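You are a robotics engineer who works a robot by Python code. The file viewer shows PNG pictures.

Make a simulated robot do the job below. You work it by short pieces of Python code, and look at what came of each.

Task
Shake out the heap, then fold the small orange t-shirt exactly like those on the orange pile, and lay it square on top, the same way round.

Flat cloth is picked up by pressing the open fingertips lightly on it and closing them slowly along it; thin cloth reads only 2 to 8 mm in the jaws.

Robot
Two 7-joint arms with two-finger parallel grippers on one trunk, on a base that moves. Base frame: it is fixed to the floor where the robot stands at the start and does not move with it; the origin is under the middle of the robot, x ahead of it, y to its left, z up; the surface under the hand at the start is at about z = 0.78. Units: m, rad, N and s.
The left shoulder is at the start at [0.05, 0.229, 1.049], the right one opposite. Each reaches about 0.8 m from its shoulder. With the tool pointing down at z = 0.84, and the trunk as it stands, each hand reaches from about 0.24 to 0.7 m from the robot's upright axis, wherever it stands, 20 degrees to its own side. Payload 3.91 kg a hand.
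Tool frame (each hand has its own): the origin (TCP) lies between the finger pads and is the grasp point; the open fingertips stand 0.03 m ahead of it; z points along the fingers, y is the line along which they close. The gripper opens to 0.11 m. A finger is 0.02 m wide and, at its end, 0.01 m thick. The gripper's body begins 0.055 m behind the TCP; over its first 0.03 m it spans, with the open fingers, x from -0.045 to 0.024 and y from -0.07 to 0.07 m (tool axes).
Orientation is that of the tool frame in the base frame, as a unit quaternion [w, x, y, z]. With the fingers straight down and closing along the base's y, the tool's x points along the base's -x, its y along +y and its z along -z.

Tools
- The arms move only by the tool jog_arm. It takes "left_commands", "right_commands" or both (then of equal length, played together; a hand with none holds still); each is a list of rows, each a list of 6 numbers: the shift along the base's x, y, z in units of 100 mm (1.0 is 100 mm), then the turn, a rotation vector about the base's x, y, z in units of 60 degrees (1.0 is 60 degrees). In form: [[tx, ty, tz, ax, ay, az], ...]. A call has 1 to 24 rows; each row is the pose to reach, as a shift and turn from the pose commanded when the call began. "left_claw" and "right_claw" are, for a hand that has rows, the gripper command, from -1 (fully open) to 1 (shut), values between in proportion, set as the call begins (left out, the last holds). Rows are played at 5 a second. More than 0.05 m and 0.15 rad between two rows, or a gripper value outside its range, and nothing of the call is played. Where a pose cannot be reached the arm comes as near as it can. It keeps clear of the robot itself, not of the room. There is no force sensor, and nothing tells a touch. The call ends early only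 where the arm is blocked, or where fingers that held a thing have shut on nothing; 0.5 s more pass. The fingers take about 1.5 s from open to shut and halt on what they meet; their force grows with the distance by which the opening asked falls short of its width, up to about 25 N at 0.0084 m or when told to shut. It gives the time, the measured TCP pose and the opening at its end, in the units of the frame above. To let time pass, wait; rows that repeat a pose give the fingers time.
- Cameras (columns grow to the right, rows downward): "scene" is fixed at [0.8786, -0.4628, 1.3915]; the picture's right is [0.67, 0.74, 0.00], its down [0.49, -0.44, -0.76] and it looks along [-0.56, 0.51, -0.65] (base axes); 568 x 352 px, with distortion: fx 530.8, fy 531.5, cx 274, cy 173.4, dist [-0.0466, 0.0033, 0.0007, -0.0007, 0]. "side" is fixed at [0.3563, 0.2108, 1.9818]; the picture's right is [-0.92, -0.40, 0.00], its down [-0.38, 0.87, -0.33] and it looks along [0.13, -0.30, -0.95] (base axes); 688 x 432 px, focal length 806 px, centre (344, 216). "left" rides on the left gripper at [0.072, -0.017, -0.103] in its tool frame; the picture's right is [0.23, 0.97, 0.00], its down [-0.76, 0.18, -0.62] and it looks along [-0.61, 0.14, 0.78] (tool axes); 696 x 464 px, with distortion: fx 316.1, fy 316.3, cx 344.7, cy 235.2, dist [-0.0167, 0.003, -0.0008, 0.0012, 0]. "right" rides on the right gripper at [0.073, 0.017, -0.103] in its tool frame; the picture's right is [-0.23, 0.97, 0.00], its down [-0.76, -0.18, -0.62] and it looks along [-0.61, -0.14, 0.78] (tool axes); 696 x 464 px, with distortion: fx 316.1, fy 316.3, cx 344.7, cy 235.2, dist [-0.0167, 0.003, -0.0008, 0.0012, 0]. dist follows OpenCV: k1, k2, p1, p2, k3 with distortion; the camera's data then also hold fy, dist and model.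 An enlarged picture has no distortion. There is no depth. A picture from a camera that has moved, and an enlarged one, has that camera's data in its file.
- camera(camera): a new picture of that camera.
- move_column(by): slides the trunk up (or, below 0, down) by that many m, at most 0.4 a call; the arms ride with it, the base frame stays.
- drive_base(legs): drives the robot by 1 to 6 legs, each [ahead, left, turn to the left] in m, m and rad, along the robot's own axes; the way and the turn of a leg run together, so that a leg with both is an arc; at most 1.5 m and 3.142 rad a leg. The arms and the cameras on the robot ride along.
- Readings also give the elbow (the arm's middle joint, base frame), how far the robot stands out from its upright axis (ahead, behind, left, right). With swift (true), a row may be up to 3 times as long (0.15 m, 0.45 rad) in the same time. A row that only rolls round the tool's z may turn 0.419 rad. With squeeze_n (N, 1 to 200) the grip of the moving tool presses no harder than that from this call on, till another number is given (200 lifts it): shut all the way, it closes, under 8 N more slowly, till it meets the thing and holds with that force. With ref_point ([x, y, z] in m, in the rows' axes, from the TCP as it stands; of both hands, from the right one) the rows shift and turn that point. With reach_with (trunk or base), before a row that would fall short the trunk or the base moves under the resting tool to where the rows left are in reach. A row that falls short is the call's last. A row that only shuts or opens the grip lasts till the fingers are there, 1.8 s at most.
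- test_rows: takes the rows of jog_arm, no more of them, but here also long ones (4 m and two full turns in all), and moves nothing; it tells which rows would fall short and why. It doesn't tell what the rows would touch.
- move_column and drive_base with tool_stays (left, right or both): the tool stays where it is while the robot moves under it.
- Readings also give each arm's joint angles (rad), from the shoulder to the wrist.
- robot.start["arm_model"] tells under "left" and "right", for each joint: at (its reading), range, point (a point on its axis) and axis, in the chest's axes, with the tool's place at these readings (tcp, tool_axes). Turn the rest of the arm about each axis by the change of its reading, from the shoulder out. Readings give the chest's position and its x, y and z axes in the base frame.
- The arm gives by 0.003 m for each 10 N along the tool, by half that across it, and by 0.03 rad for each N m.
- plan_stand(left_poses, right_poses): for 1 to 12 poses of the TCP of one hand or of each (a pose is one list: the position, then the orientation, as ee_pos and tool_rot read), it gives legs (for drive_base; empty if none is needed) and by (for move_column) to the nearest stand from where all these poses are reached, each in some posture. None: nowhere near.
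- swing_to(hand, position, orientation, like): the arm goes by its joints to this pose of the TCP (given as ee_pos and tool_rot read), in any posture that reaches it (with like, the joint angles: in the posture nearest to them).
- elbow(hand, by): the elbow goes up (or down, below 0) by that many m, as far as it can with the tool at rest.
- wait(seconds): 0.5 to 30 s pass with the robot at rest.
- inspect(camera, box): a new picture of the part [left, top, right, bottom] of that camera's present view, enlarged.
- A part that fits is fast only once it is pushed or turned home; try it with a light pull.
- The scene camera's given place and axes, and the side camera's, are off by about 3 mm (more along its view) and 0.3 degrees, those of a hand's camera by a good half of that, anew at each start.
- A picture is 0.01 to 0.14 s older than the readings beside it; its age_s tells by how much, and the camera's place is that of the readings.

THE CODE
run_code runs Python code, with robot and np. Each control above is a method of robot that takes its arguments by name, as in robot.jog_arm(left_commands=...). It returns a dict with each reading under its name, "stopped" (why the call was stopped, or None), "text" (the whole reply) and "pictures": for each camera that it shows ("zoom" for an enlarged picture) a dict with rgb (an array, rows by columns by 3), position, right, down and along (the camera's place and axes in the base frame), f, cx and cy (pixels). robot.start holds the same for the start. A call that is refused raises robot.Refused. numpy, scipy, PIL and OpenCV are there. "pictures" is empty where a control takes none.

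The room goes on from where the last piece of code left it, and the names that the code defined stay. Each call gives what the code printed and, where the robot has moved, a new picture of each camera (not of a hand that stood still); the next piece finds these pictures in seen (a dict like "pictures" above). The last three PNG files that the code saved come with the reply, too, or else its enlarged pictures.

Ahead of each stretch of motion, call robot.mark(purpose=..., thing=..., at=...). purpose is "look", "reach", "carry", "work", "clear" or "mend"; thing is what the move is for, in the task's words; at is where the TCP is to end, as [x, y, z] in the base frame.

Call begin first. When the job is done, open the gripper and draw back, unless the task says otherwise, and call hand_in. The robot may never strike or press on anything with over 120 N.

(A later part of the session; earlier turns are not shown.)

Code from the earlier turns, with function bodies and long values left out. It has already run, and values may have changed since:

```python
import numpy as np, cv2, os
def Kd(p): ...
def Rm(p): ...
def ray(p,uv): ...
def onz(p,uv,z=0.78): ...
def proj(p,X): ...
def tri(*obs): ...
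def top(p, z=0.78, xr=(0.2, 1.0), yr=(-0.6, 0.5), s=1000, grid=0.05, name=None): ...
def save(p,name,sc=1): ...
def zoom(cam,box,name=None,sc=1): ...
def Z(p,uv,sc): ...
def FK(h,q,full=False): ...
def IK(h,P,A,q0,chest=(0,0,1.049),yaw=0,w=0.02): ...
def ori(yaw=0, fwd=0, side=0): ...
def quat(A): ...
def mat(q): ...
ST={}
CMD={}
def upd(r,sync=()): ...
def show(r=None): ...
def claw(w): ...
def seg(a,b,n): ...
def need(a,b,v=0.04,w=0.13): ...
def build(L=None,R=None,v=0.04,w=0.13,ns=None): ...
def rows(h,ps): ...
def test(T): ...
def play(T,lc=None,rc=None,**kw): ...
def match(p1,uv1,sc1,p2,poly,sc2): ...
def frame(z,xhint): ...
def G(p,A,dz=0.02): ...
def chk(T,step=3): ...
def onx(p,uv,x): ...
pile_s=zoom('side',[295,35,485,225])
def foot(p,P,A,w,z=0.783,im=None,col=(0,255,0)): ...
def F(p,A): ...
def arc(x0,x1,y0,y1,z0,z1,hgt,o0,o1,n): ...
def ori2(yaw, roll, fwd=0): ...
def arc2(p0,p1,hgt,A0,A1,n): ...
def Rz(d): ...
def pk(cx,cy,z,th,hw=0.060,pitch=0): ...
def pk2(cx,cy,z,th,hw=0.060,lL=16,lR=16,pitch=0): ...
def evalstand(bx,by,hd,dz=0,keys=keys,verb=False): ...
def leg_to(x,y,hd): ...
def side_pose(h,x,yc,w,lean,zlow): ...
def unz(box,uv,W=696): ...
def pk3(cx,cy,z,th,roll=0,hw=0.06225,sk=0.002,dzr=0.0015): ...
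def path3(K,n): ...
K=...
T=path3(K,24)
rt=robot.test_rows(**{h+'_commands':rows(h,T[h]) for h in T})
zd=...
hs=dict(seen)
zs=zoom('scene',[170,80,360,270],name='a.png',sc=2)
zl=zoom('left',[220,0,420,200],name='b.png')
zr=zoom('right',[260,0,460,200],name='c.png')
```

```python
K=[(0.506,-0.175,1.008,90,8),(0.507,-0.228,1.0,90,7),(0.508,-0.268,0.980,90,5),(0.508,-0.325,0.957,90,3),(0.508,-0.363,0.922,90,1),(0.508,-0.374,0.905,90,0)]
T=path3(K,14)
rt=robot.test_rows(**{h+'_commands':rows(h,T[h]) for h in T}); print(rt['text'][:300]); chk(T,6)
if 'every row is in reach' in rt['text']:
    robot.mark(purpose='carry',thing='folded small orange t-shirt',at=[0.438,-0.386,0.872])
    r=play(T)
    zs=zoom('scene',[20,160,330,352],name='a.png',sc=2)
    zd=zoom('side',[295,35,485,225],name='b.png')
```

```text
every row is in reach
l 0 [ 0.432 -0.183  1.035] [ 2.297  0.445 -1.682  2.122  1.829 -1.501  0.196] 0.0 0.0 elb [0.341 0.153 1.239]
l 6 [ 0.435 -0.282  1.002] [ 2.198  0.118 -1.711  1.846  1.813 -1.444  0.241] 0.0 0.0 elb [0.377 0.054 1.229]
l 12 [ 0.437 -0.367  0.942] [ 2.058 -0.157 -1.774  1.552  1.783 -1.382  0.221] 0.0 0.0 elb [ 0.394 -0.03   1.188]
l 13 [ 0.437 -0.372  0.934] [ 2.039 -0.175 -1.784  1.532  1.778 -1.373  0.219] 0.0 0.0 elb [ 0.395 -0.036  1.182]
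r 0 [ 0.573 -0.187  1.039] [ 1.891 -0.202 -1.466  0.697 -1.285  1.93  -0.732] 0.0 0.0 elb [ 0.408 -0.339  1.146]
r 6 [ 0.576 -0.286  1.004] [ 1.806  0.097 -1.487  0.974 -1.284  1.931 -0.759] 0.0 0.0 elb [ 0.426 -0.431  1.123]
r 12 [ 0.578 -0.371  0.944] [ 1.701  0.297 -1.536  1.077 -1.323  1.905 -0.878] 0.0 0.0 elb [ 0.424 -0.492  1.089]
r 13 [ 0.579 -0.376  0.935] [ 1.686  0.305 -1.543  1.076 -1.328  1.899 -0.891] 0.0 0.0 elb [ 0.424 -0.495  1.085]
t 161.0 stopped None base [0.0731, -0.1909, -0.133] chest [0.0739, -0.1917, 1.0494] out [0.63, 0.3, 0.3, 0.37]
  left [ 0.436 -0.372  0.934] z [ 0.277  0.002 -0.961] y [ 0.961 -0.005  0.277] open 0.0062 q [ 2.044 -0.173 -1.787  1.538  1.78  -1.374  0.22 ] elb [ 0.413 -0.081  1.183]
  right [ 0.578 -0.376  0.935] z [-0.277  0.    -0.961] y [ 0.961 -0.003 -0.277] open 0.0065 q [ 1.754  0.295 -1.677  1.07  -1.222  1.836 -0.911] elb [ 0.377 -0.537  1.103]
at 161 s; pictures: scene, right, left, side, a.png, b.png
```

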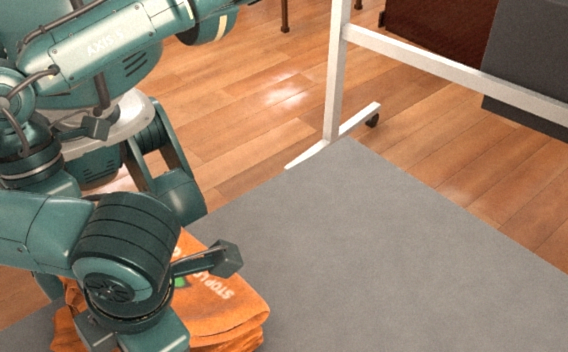

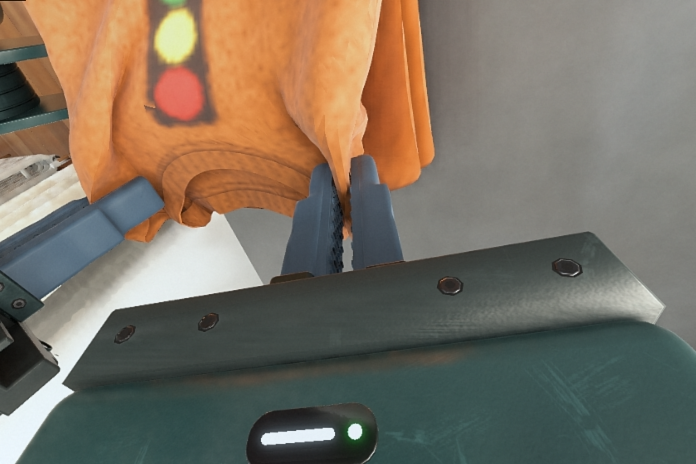

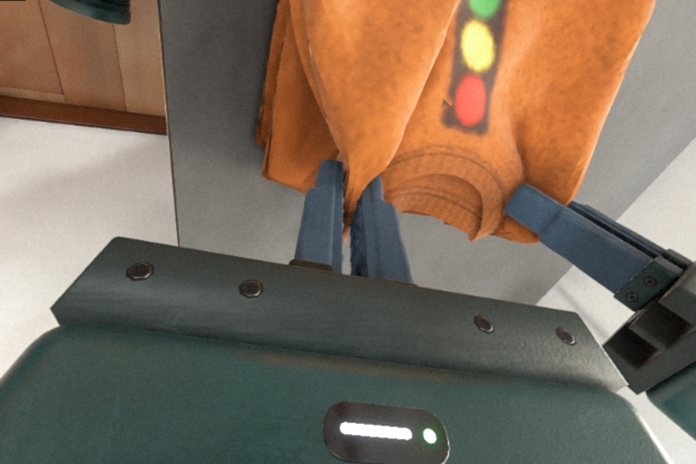

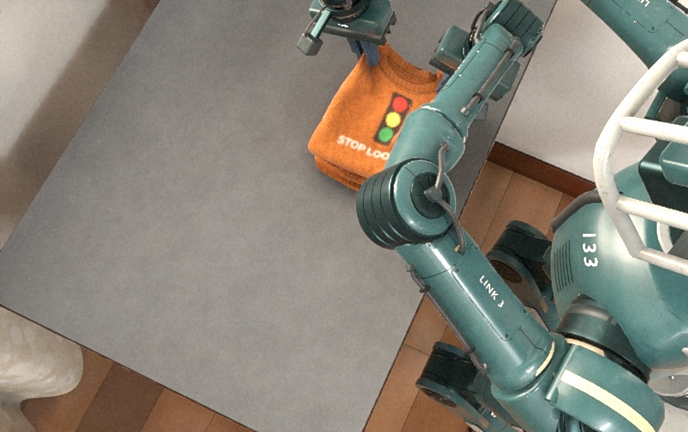

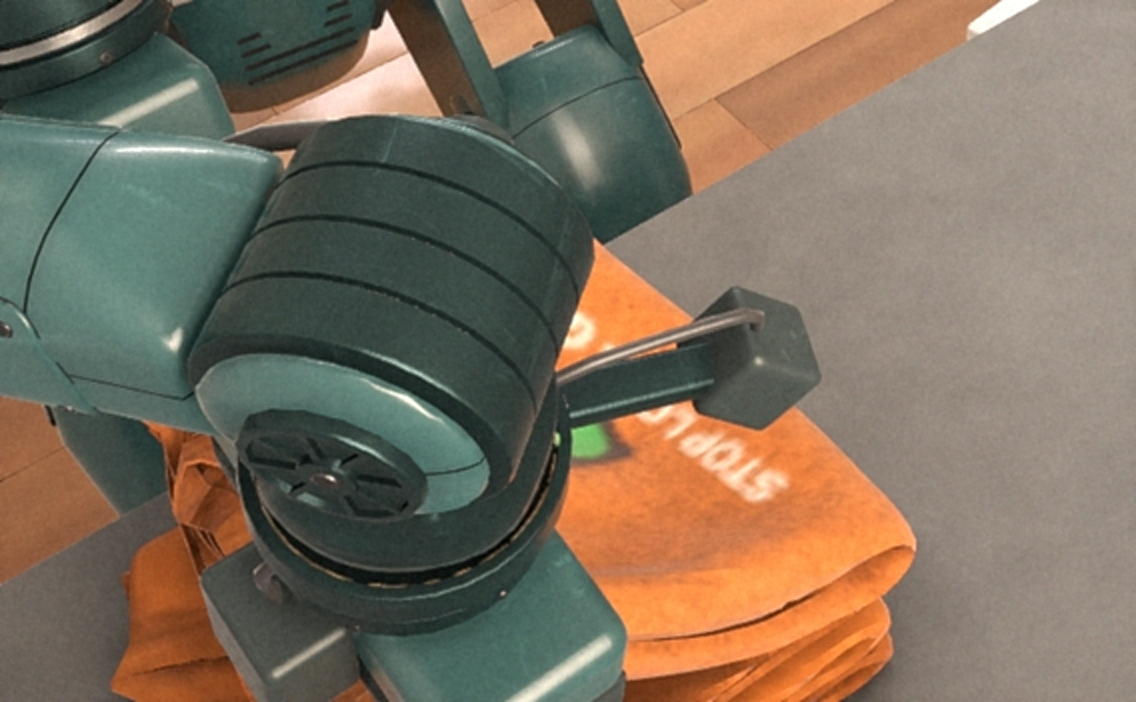

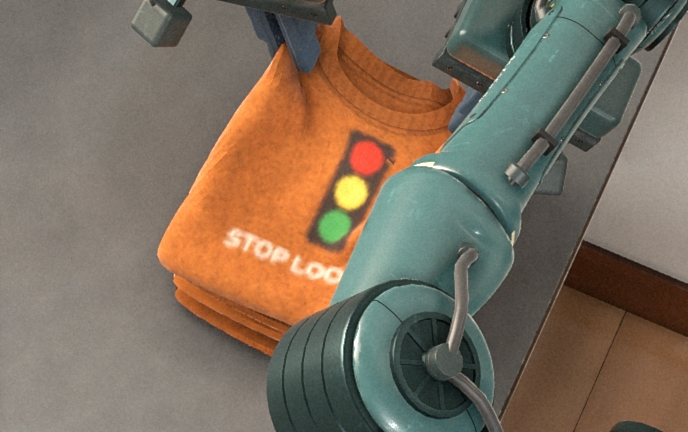

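```python
print('far corner',tri((zd,(159,255)),(zs,(457,273))))
print('green',tri((zd,(336,226)),(zs,(287,217))))
print('S of STOP',tri((zd,(234,238)),(zs,(382,243))))
print('yellow',tri((zd,(351,192)),(seen['left'],(478,46)),(seen['right'],(176,37))))
a=top(zd,0.852,(0.38,0.64),(-0.47,-0.17),s=2500,grid=0.02,name='a.png')
zs2=zoom('scene',[20,220,290,352],name='b.png',sc=2)
zs3=zoom('scene',[40,260,130,352],name='c.png',sc=2)
```

```text
far corner (array([ 0.605, -0.223,  0.863]), [0.00047723402787538884, 0.00047723402787536726])
green (array([ 0.503, -0.284,  0.876]), [0.0006669721546451414, 0.0006669721546452577])
S of STOP (array([ 0.561, -0.25 ,  0.875]), [0.0007791101049692048, 0.0007791101049691443])
yellow (array([ 0.5  , -0.305,  0.889]), [0.0018401186084487221, 0.002956672038051179, 0.002309665455499064])
at 161 s; pictures: a.png, b.png, c.png
```

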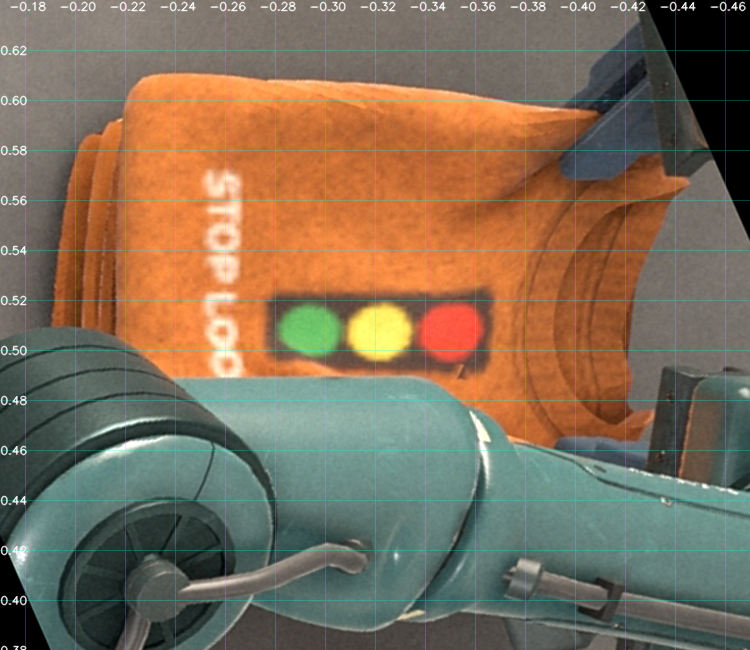

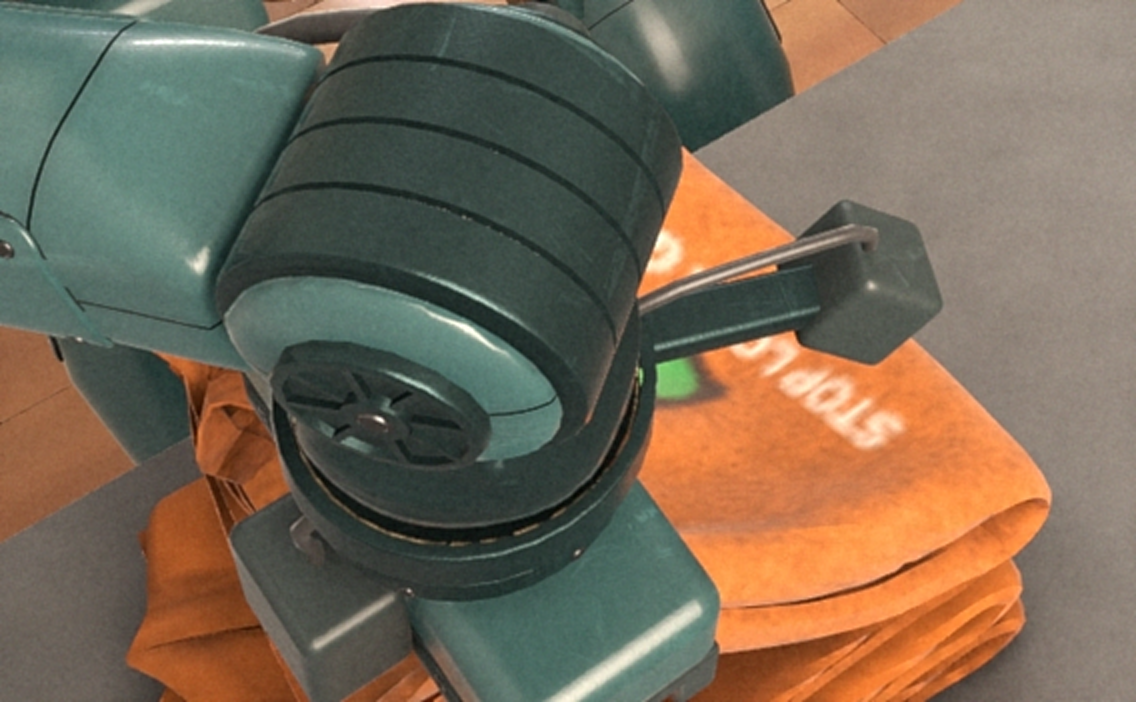

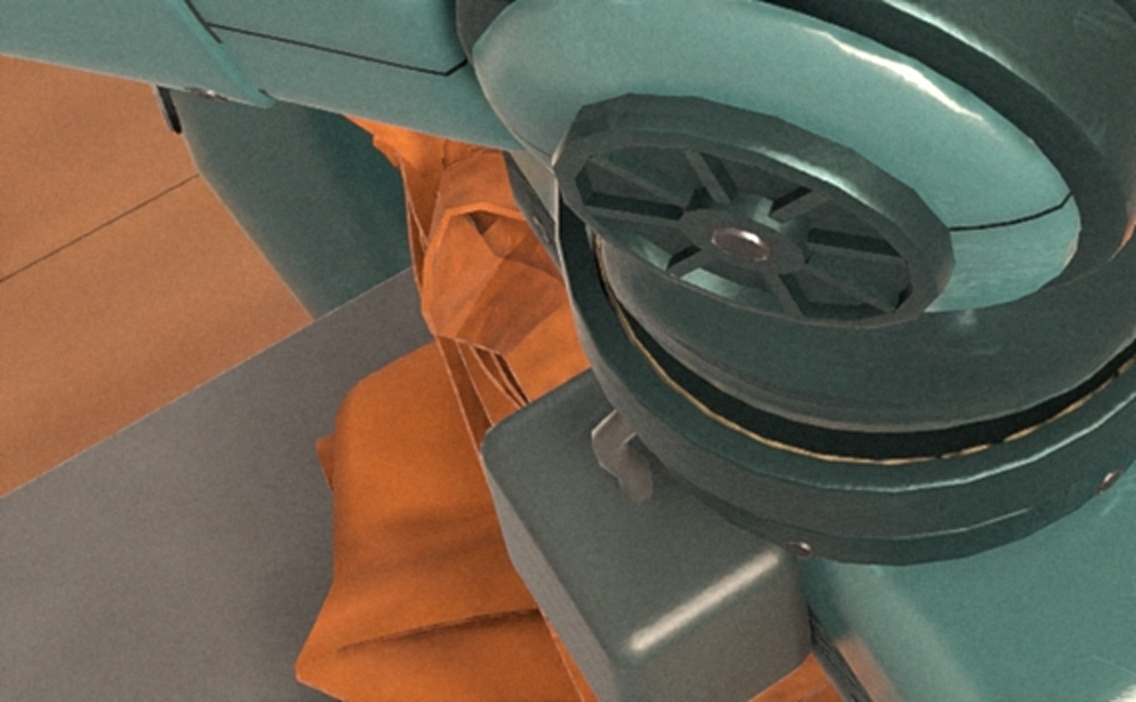

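```python
K=[(0.508,-0.374,0.905,90,0),(0.508,-0.383,0.888,90,0),(0.508,-0.387,0.865,90,0),(0.508,-0.387,0.841,90,0)]
T=path3(K,7)
rt=robot.test_rows(**{h+'_commands':rows(h,T[h]) for h in T}); print(rt['text'][:300])
if 'every row is in reach' in rt['text']:
    robot.mark(purpose='carry',thing='folded small orange t-shirt',at=T['left'][-1][0].round(3).tolist())
    r=play(T)
    for h in('left','right'): print(h, (np.array(ST[h+'_ee_pos'])-CMD[h][0]).round(4).tolist())
    zl=zoom('left',[200,20,560,280],name='a.png'); zr=zoom('right',[120,20,480,280],name='b.png')
    zd=zoom('side',[295,35,485,225],name='c.png')
```

```text
every row is in reach
t 162.9 stopped None base [0.0731, -0.1909, -0.133] chest [0.0717, -0.1908, 1.0515] out [0.63, 0.3, 0.3, 0.38]
  left [ 0.435 -0.385  0.876] z [ 0.288 -0.    -0.958] y [ 0.958 -0.001  0.288] open 0.0065 q [ 1.943 -0.246 -1.883  1.504  1.688 -1.285  0.278] elb [ 0.417 -0.103  1.154]
  right [ 0.578 -0.388  0.883] z [-0.273  0.005 -0.962] y [ 0.962 -0.002 -0.273] open 0.0067 q [ 1.663  0.33  -1.703  1.1   -1.278  1.742 -0.935] elb [ 0.376 -0.548  1.077]
left [-0.0024, -0.0003, 0.0062]
right [-0.0008, 0.0015, 0.0114]
at 163 s; pictures: scene, right, left, side, a.png, b.png, c.png
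```

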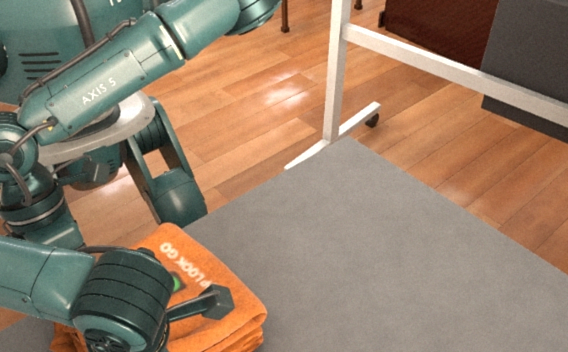

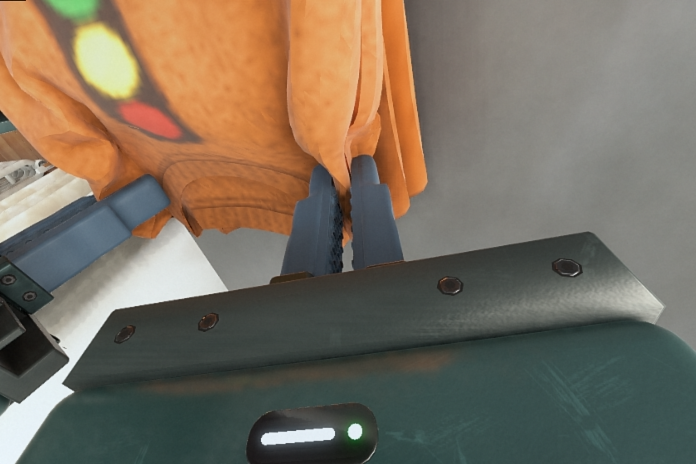

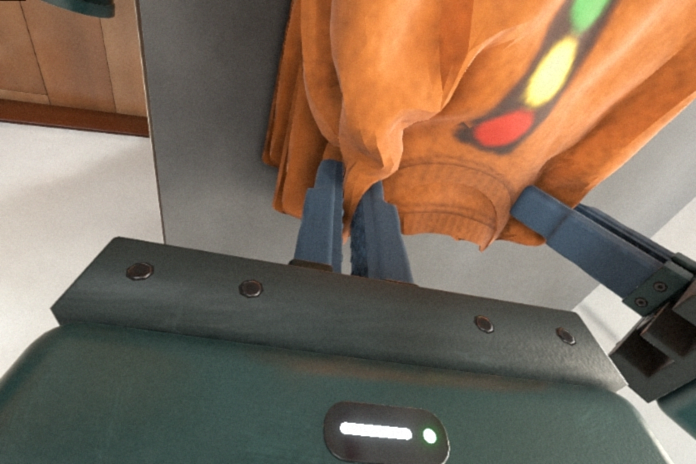

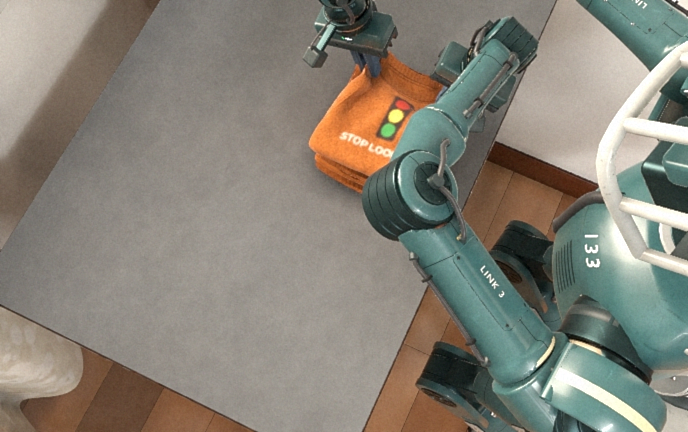

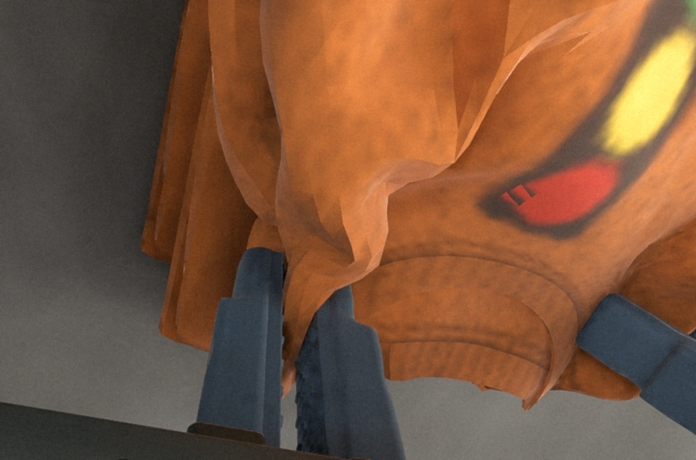

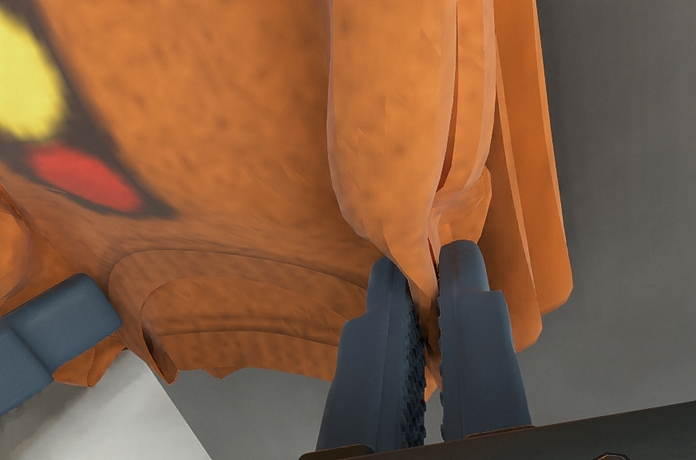

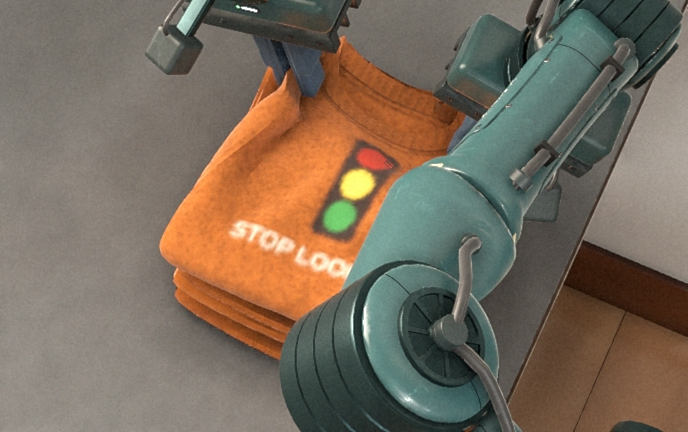

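```python
def pp(h,x,y,z,lean):
    s=1 if h=='left' else -1
    return F((x,y,z),Rz(90)@ori(-180,0,-s*lean))
robot.mark(purpose='clear',thing='folded small orange t-shirt',at=[0.425,-0.385,0.885])
T=build(L=[pp('left',0.442,-0.385,0.852,15)],R=[pp('right',0.573,-0.388,0.859,15)],ns=[2])
r=play(T,lc=claw(0.014),rc=claw(0.014))
for h in('left','right'): print(h, (np.array(ST[h+'_ee_pos'])-CMD[h][0]).round(4).tolist())
T=build(L=[pp('left',0.430,-0.385,0.855,9)],R=[pp('right',0.584,-0.388,0.862,9)],ns=[2])
r=play(T,lc=claw(0.036),rc=claw(0.036))
for h in('left','right'): print(h, (np.array(ST[h+'_ee_pos'])-CMD[h][0]).round(4).tolist())
zl=zoom('left',[200,20,560,280],name='a.png'); zr=zoom('right',[120,20,480,280],name='b.png')
zd=zoom('side',[295,35,485,225],name='c.png')
```

```text
t 165.6 stopped None base [0.0731, -0.1909, -0.133] chest [0.0737, -0.1917, 1.0507] out [0.63, 0.3, 0.3, 0.38]
  left [ 0.433 -0.385  0.881] z [ 0.263 -0.    -0.965] y [ 0.965 -0.003  0.263] open 0.0125 q [ 1.946 -0.236 -1.862  1.508  1.709 -1.299  0.264] elb [ 0.418 -0.1    1.154]
  right [ 0.579 -0.388  0.888] z [-0.258  0.003 -0.966] y [ 0.966 -0.002 -0.258] open 0.0139 q [ 1.679  0.337 -1.7    1.117 -1.281  1.742 -0.925] elb [ 0.375 -0.549  1.081]
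left [-0.0008, 0.0001, -0.0002]
right [-0.0015, 0.0002, 0.0002]
t 166.5 stopped None base [0.0731, -0.1909, -0.133] chest [0.0737, -0.1919, 1.0507] out [0.62, 0.3, 0.3, 0.39]
  left [ 0.424 -0.385  0.884] z [ 0.158  0.002 -0.987] y [ 0.987 -0.006  0.158] open 0.0355 q [ 1.909 -0.215 -1.819  1.48   1.782 -1.328  0.204] elb [ 0.424 -0.095  1.146]
  right [ 0.588 -0.388  0.892] z [-0.158  0.    -0.987] y [ 0.987  0.    -0.158] open 0.036 q [ 1.696  0.368 -1.695  1.185 -1.333  1.667 -0.899] elb [ 0.371 -0.558  1.085]
left [-0.0014, 0.0, -0.0005]
right [-0.0007, 0.0003, 0.0005]
at 167 s; pictures: scene, right, left, side, a.png, b.png, c.png
```

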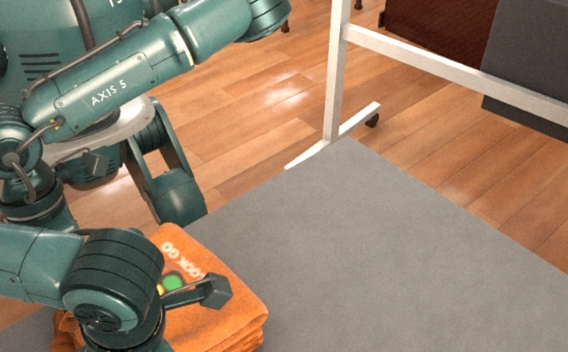

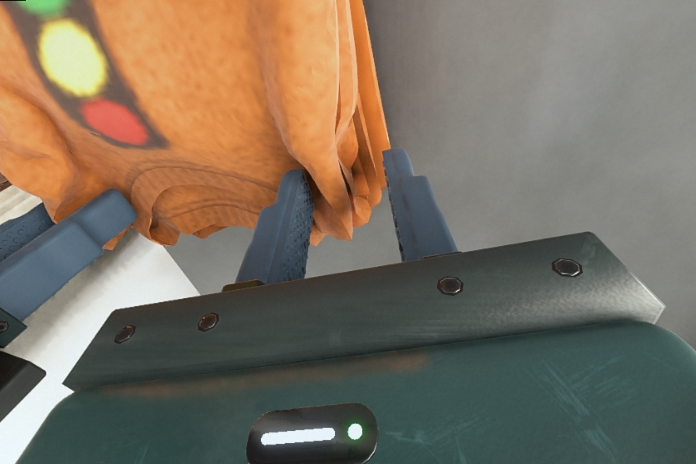

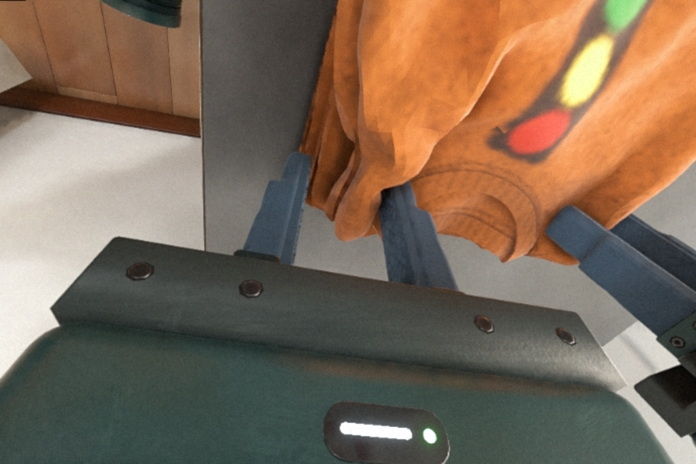

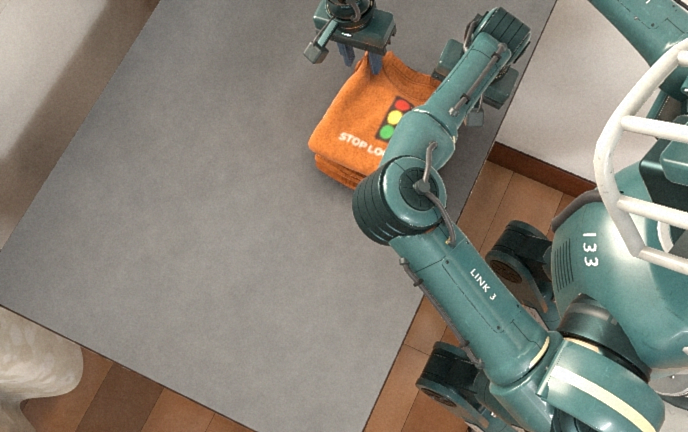

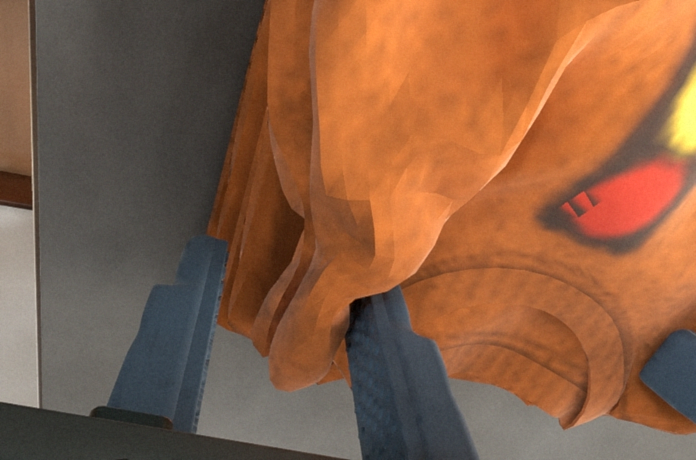

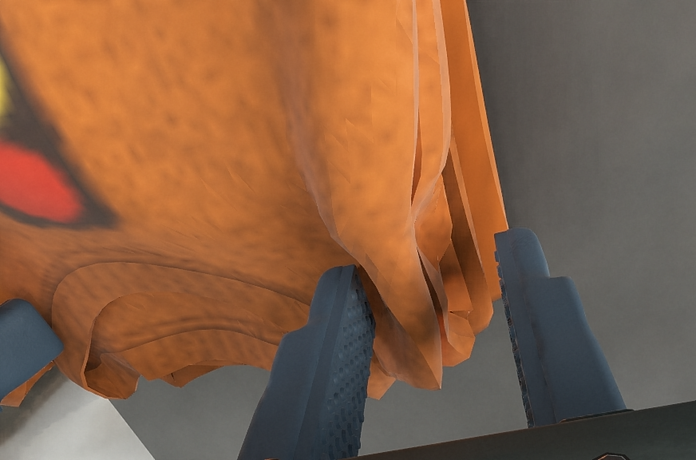

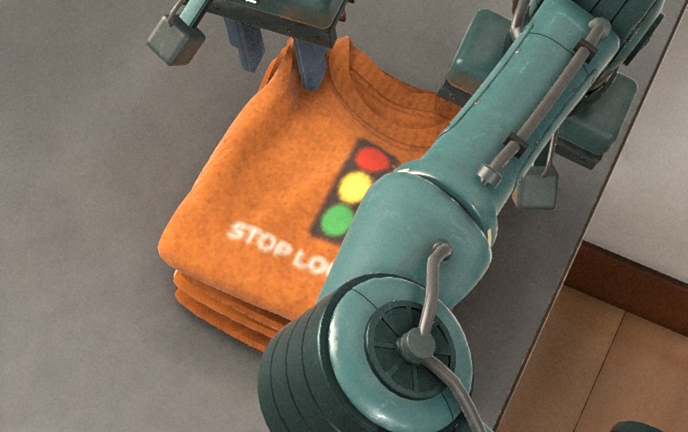

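```python
T=build(L=[pp('left',0.410,-0.385,0.856,9),pp('left',0.385,-0.385,0.858,9)],R=[pp('right',0.603,-0.388,0.863,9),pp('right',0.628,-0.388,0.865,9)],v=0.008)
rt=robot.test_rows(**{h+'_commands':rows(h,T[h]) for h in T}); print(rt['text'][:300])
if 'every row is in reach' in rt['text']:
    robot.mark(purpose='work',thing='side edges of the folded t-shirt',at=T['left'][-1][0].round(3).tolist())
    r=play(T)
    for h in('left','right'): print(h, (np.array(ST[h+'_ee_pos'])-CMD[h][0]).round(4).tolist())
    zl=zoom('left',[300,0,696,280],name='a.png'); zr=zoom('right',[0,0,400,280],name='b.png')
    zd=zoom('side',[295,35,485,225],name='c.png')
```

```text
every row is in reach
t 168.7 stopped None base [0.0731, -0.1909, -0.133] chest [0.0737, -0.1919, 1.05] out [0.66, 0.3, 0.3, 0.34]
  left [ 0.379 -0.386  0.887] z [ 0.159  0.001 -0.987] y [ 0.987 -0.006  0.159] open 0.0355 q [ 1.953 -0.248 -1.791  1.583  1.796 -1.321  0.335] elb [ 0.415 -0.104  1.156]
  right [ 0.631 -0.388  0.895] z [-0.159  0.001 -0.987] y [ 0.987  0.003 -0.159] open 0.0358 q [ 1.681  0.213 -1.696  0.852 -1.346  1.705 -1.073] elb [ 0.388 -0.513  1.081]
left [-0.0013, -0.0005, -0.0008]
right [-0.0012, 0.0001, 0.0006]
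at 169 s; pictures: scene, right, left, side, a.png, b.png, c.png
```

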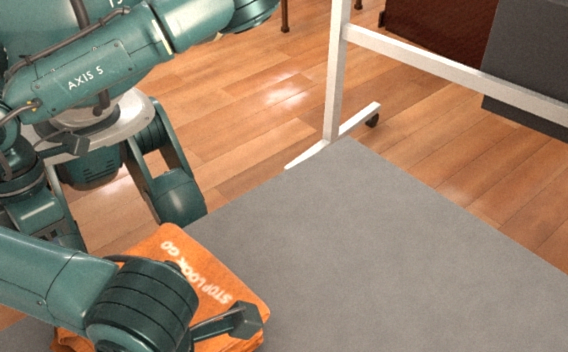

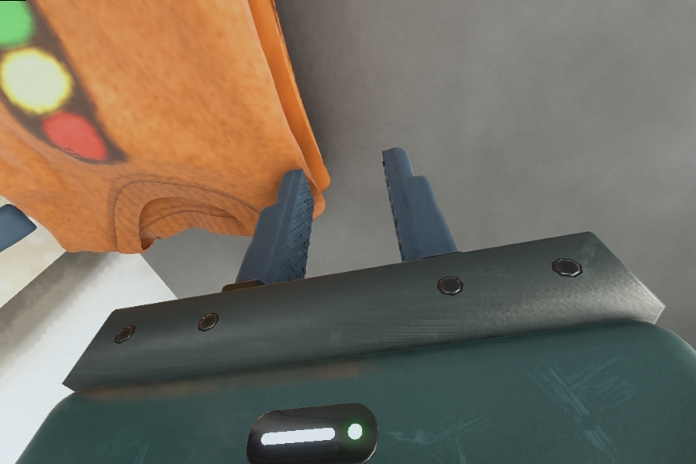

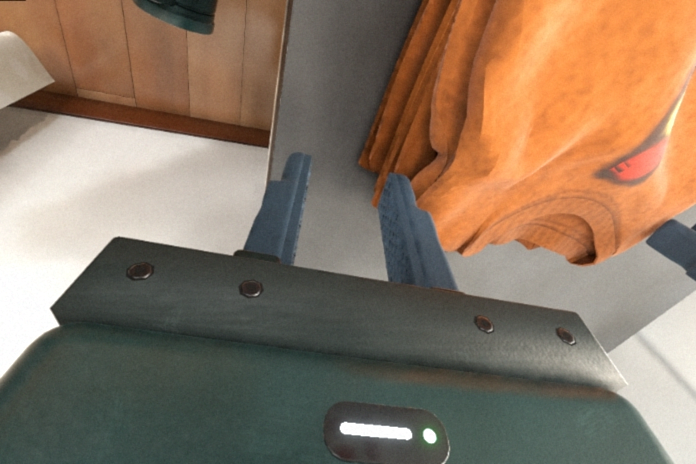

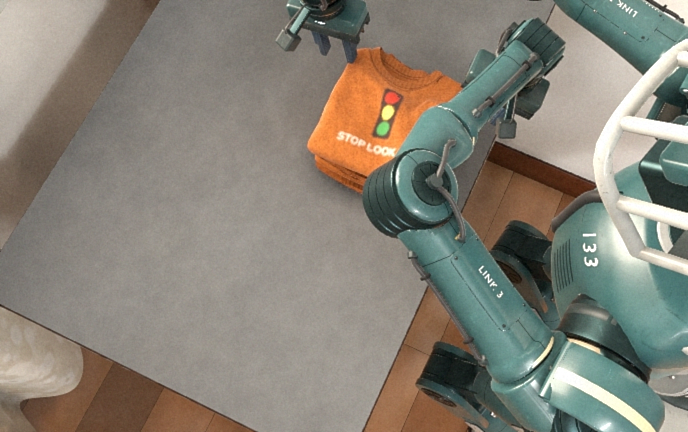

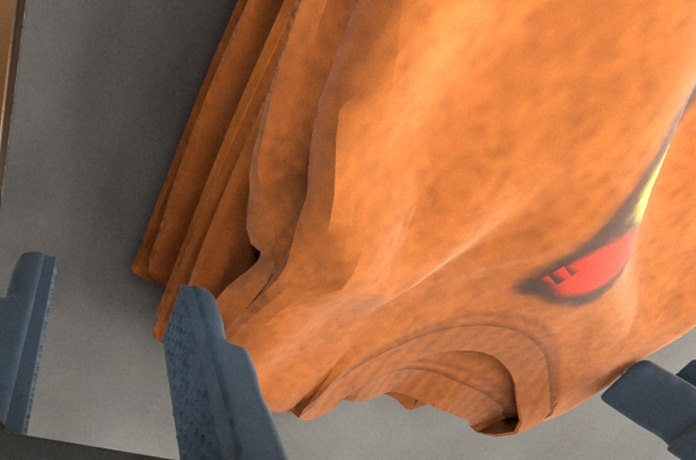

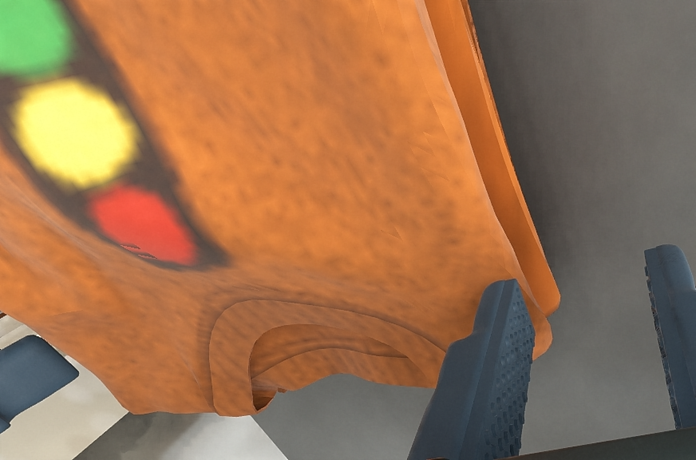

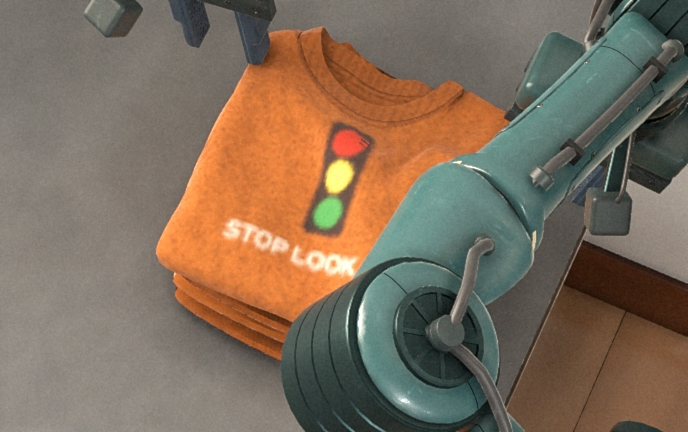

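```python
a=top(zd,0.858,(0.38,0.64),(-0.47,-0.17),s=2500,grid=0.02,name='a.png')
zl2=zoom('left',[340,0,560,260],name='b.png',sc=2)
zs2=zoom('scene',[20,200,290,352],name='c.png',sc=2)
brL=seen['left']; brR=seen['right']
```

```text
at 169 s; pictures: a.png, b.png, c.png
```

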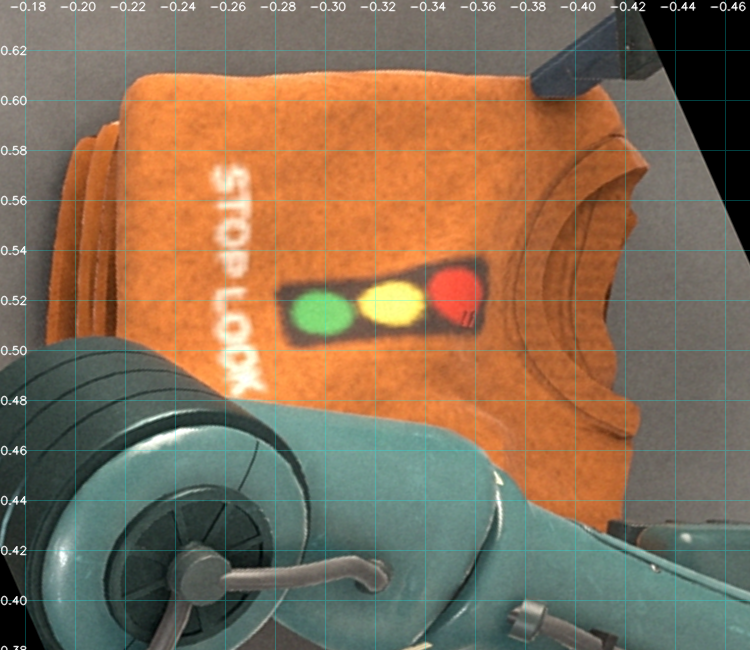

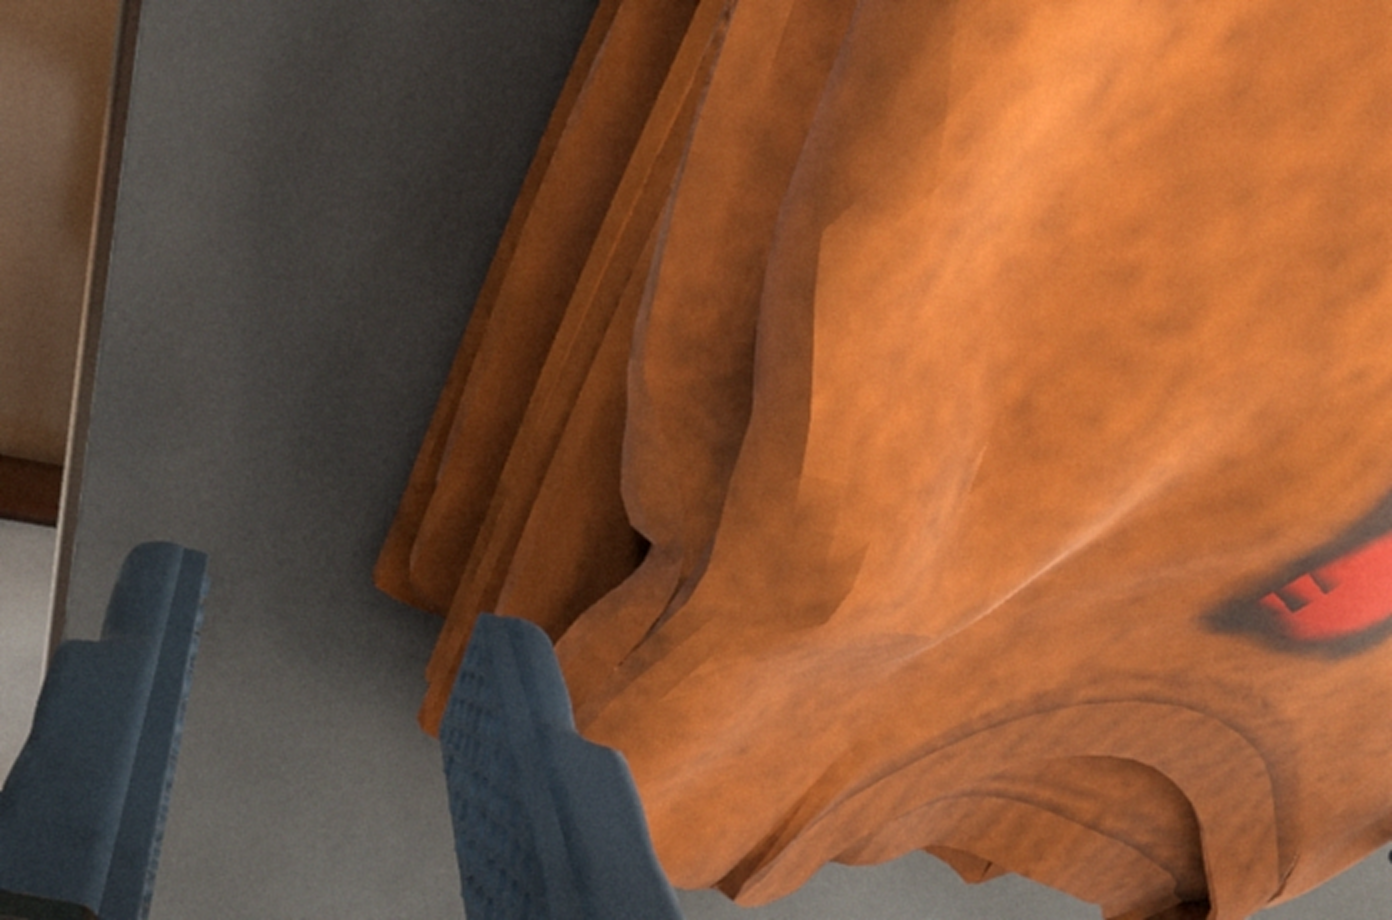

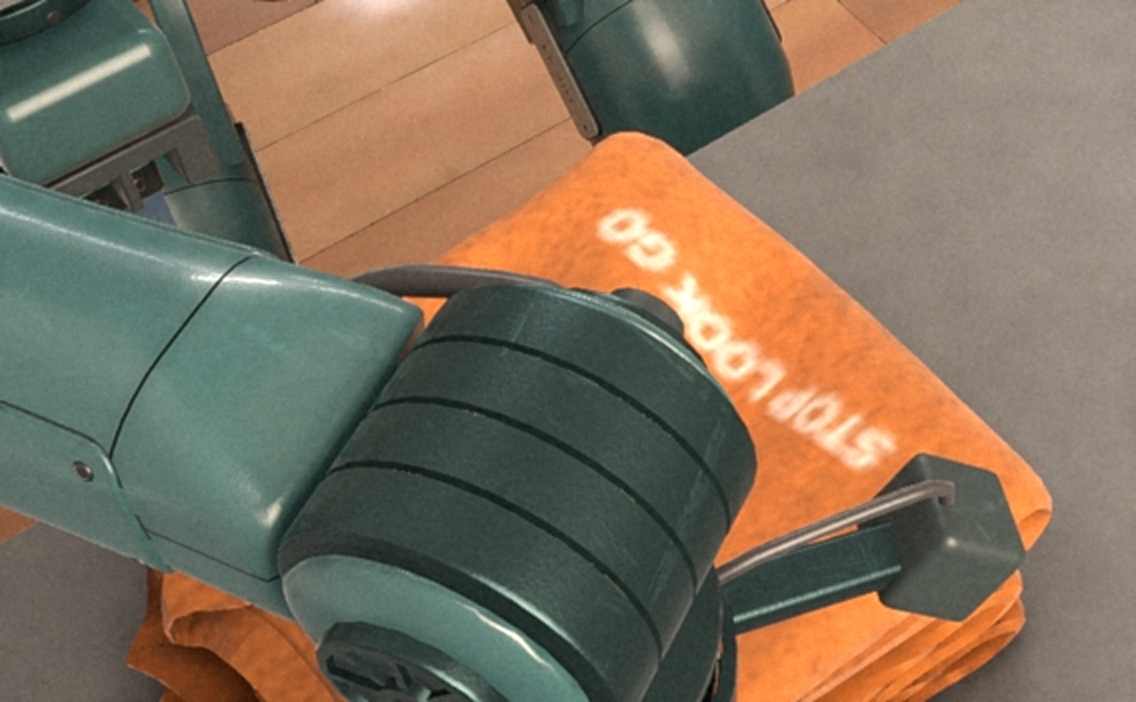

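```python
T1=build(L=[pp('left',0.377,-0.385,0.872,9),pp('left',0.372,-0.378,0.915,9)],R=[pp('right',0.636,-0.388,0.878,8),pp('right',0.640,-0.390,0.92,5)],v=[0.012,0.022])
keep=dict(CMD)
for h in T1: CMD[h]=T1[h][-1]
T2=build(L=[pp('left',0.372,-0.33,0.96,9),pp('left',0.385,-0.17,0.98,9),pp('left',0.43,0.02,0.98,9)],R=[pp('right',0.645,-0.395,0.955,0),pp('right',0.655,-0.405,0.99,-6),pp('right',0.662,-0.412,1.01,-10)],v=0.04)
CMD.update(keep)
TT={h:T1[h]+T2[h] for h in T1}
rt=robot.test_rows(**{h+'_commands':rows(h,TT[h]) for h in TT}); print(len(TT['left']),rt['text'][:300]); chk(TT,4)
```

```text
16 every row is in reach
l 0 [ 0.376 -0.385  0.895] [ 1.964 -0.248 -1.774  1.582  1.81  -1.334  0.335] 0.0 0.0 elb [ 0.398 -0.058  1.16 ]
l 4 [ 0.367 -0.354  0.967] [ 2.08  -0.127 -1.64   1.679  1.915 -1.445  0.329] 0.0 0.0 elb [ 0.391 -0.022  1.198]
l 8 [ 0.375 -0.234  1.002] [ 2.138  0.27  -1.582  2.039  1.974 -1.503  0.309] 0.0 0.0 elb [0.38  0.1   1.213]
l 12 [ 0.398 -0.094  1.01 ] [ 2.144  0.786 -1.574  2.292  1.985 -1.616  0.071] 0.0 0.0 elb [0.32  0.242 1.177]
l 15 [0.425 0.02  1.01 ] [ 2.136  1.206 -1.589  2.309  1.918 -1.757 -0.309] 0.0 0.0 elb [0.233 0.32  1.119]
r 0 [ 0.636 -0.388  0.901] [ 1.69   0.207 -1.694  0.831 -1.348  1.708 -1.082] 0.0 0.0 elb [ 0.429 -0.465  1.084]
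r 4 [ 0.644 -0.393  0.967] [ 1.802  0.235 -1.663  0.866 -1.354  1.726 -1.069] 0.0 0.0 elb [ 0.422 -0.474  1.118]
r 8 [ 0.649 -0.401  1.006] [ 1.869  0.28  -1.645  0.923 -1.378  1.696 -1.057] 0.0 0.0 elb [ 0.414 -0.487  1.138]
r 12 [ 0.654 -0.408  1.028] [ 1.904  0.305 -1.635  0.945 -1.398  1.67  -1.058] 0.0 0.0 elb [ 0.409 -0.495  1.148]
r 15 [ 0.657 -0.412  1.04 ] [ 1.923  0.32  -1.63   0.958 -1.411  1.652 -1.06 ] 0.0 0.0 elb [ 0.406 -0.499  1.153]
at 169 s; pictures: scene, side
```

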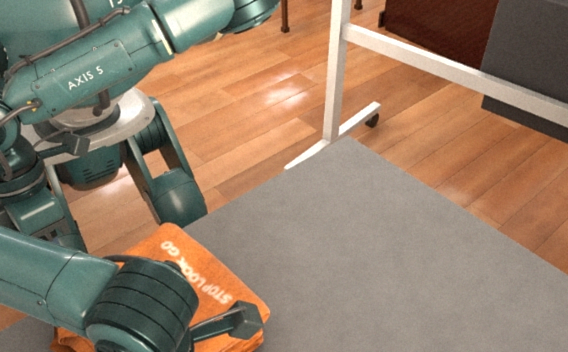

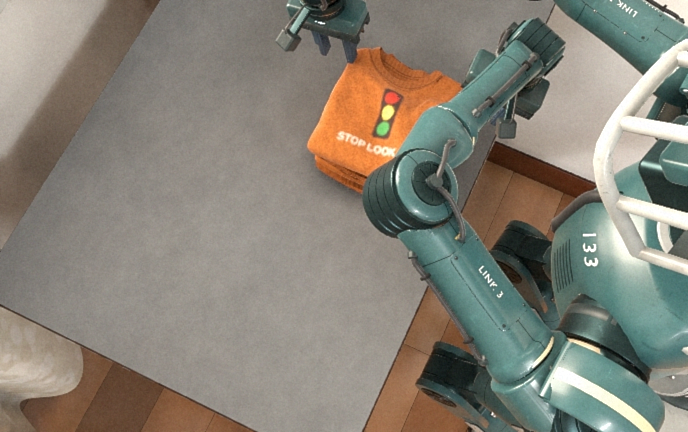

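```python
robot.mark(purpose='clear',thing='folded small orange t-shirt',at=T2['left'][-1][0].round(3).tolist())
r=play(T1); midL=robot.camera(camera='left')['pictures']['left']
if not r['stopped']:
    r=play(T2,lc=-1,rc=-1)
zd=zoom('side',[295,35,485,225],name='a.png')
top(zd,0.858,(0.38,0.64),(-0.47,-0.17),s=2500,grid=0.02,name='b.png')
save(midL,'c.png',1)
```

```text
t 169.9 stopped None base [0.0731, -0.1909, -0.133] chest [0.0739, -0.1919, 1.0498] out [0.66, 0.3, 0.3, 0.34]
  left [ 0.366 -0.378  0.944] z [ 0.161 -0.    -0.987] y [ 0.987 -0.003  0.161] open 0.0355 q [ 2.053 -0.208 -1.682  1.609  1.888 -1.408  0.33 ] elb [ 0.407 -0.091  1.187]
  right [ 0.641 -0.39   0.95 ] z [-0.093 -0.    -0.996] y [ 0.996  0.001 -0.093] open 0.0358 q [ 1.77   0.202 -1.669  0.82  -1.346  1.744 -1.089] elb [ 0.385 -0.509  1.109]
t 172.7 stopped None base [0.0731, -0.1909, -0.133] chest [0.0739, -0.1919, 1.0499] out [0.68, 0.3, 0.57, 0.37]
  left [0.424 0.02  1.009] z [ 0.155 -0.003 -0.988] y [ 0.988 -0.005  0.155] open 0.1097 q [ 2.119  1.216 -1.567  2.316  1.918 -1.765 -0.309] elb [0.301 0.294 1.116]
  right [ 0.657 -0.411  1.04 ] z [ 0.173  0.002 -0.985] y [0.985 0.001 0.173] open 0.1099 q [ 1.92   0.311 -1.623  0.949 -1.414  1.656 -1.065] elb [ 0.362 -0.54   1.152]
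at 173 s; pictures: scene, right, left, side, a.png, b.png, c.png
```

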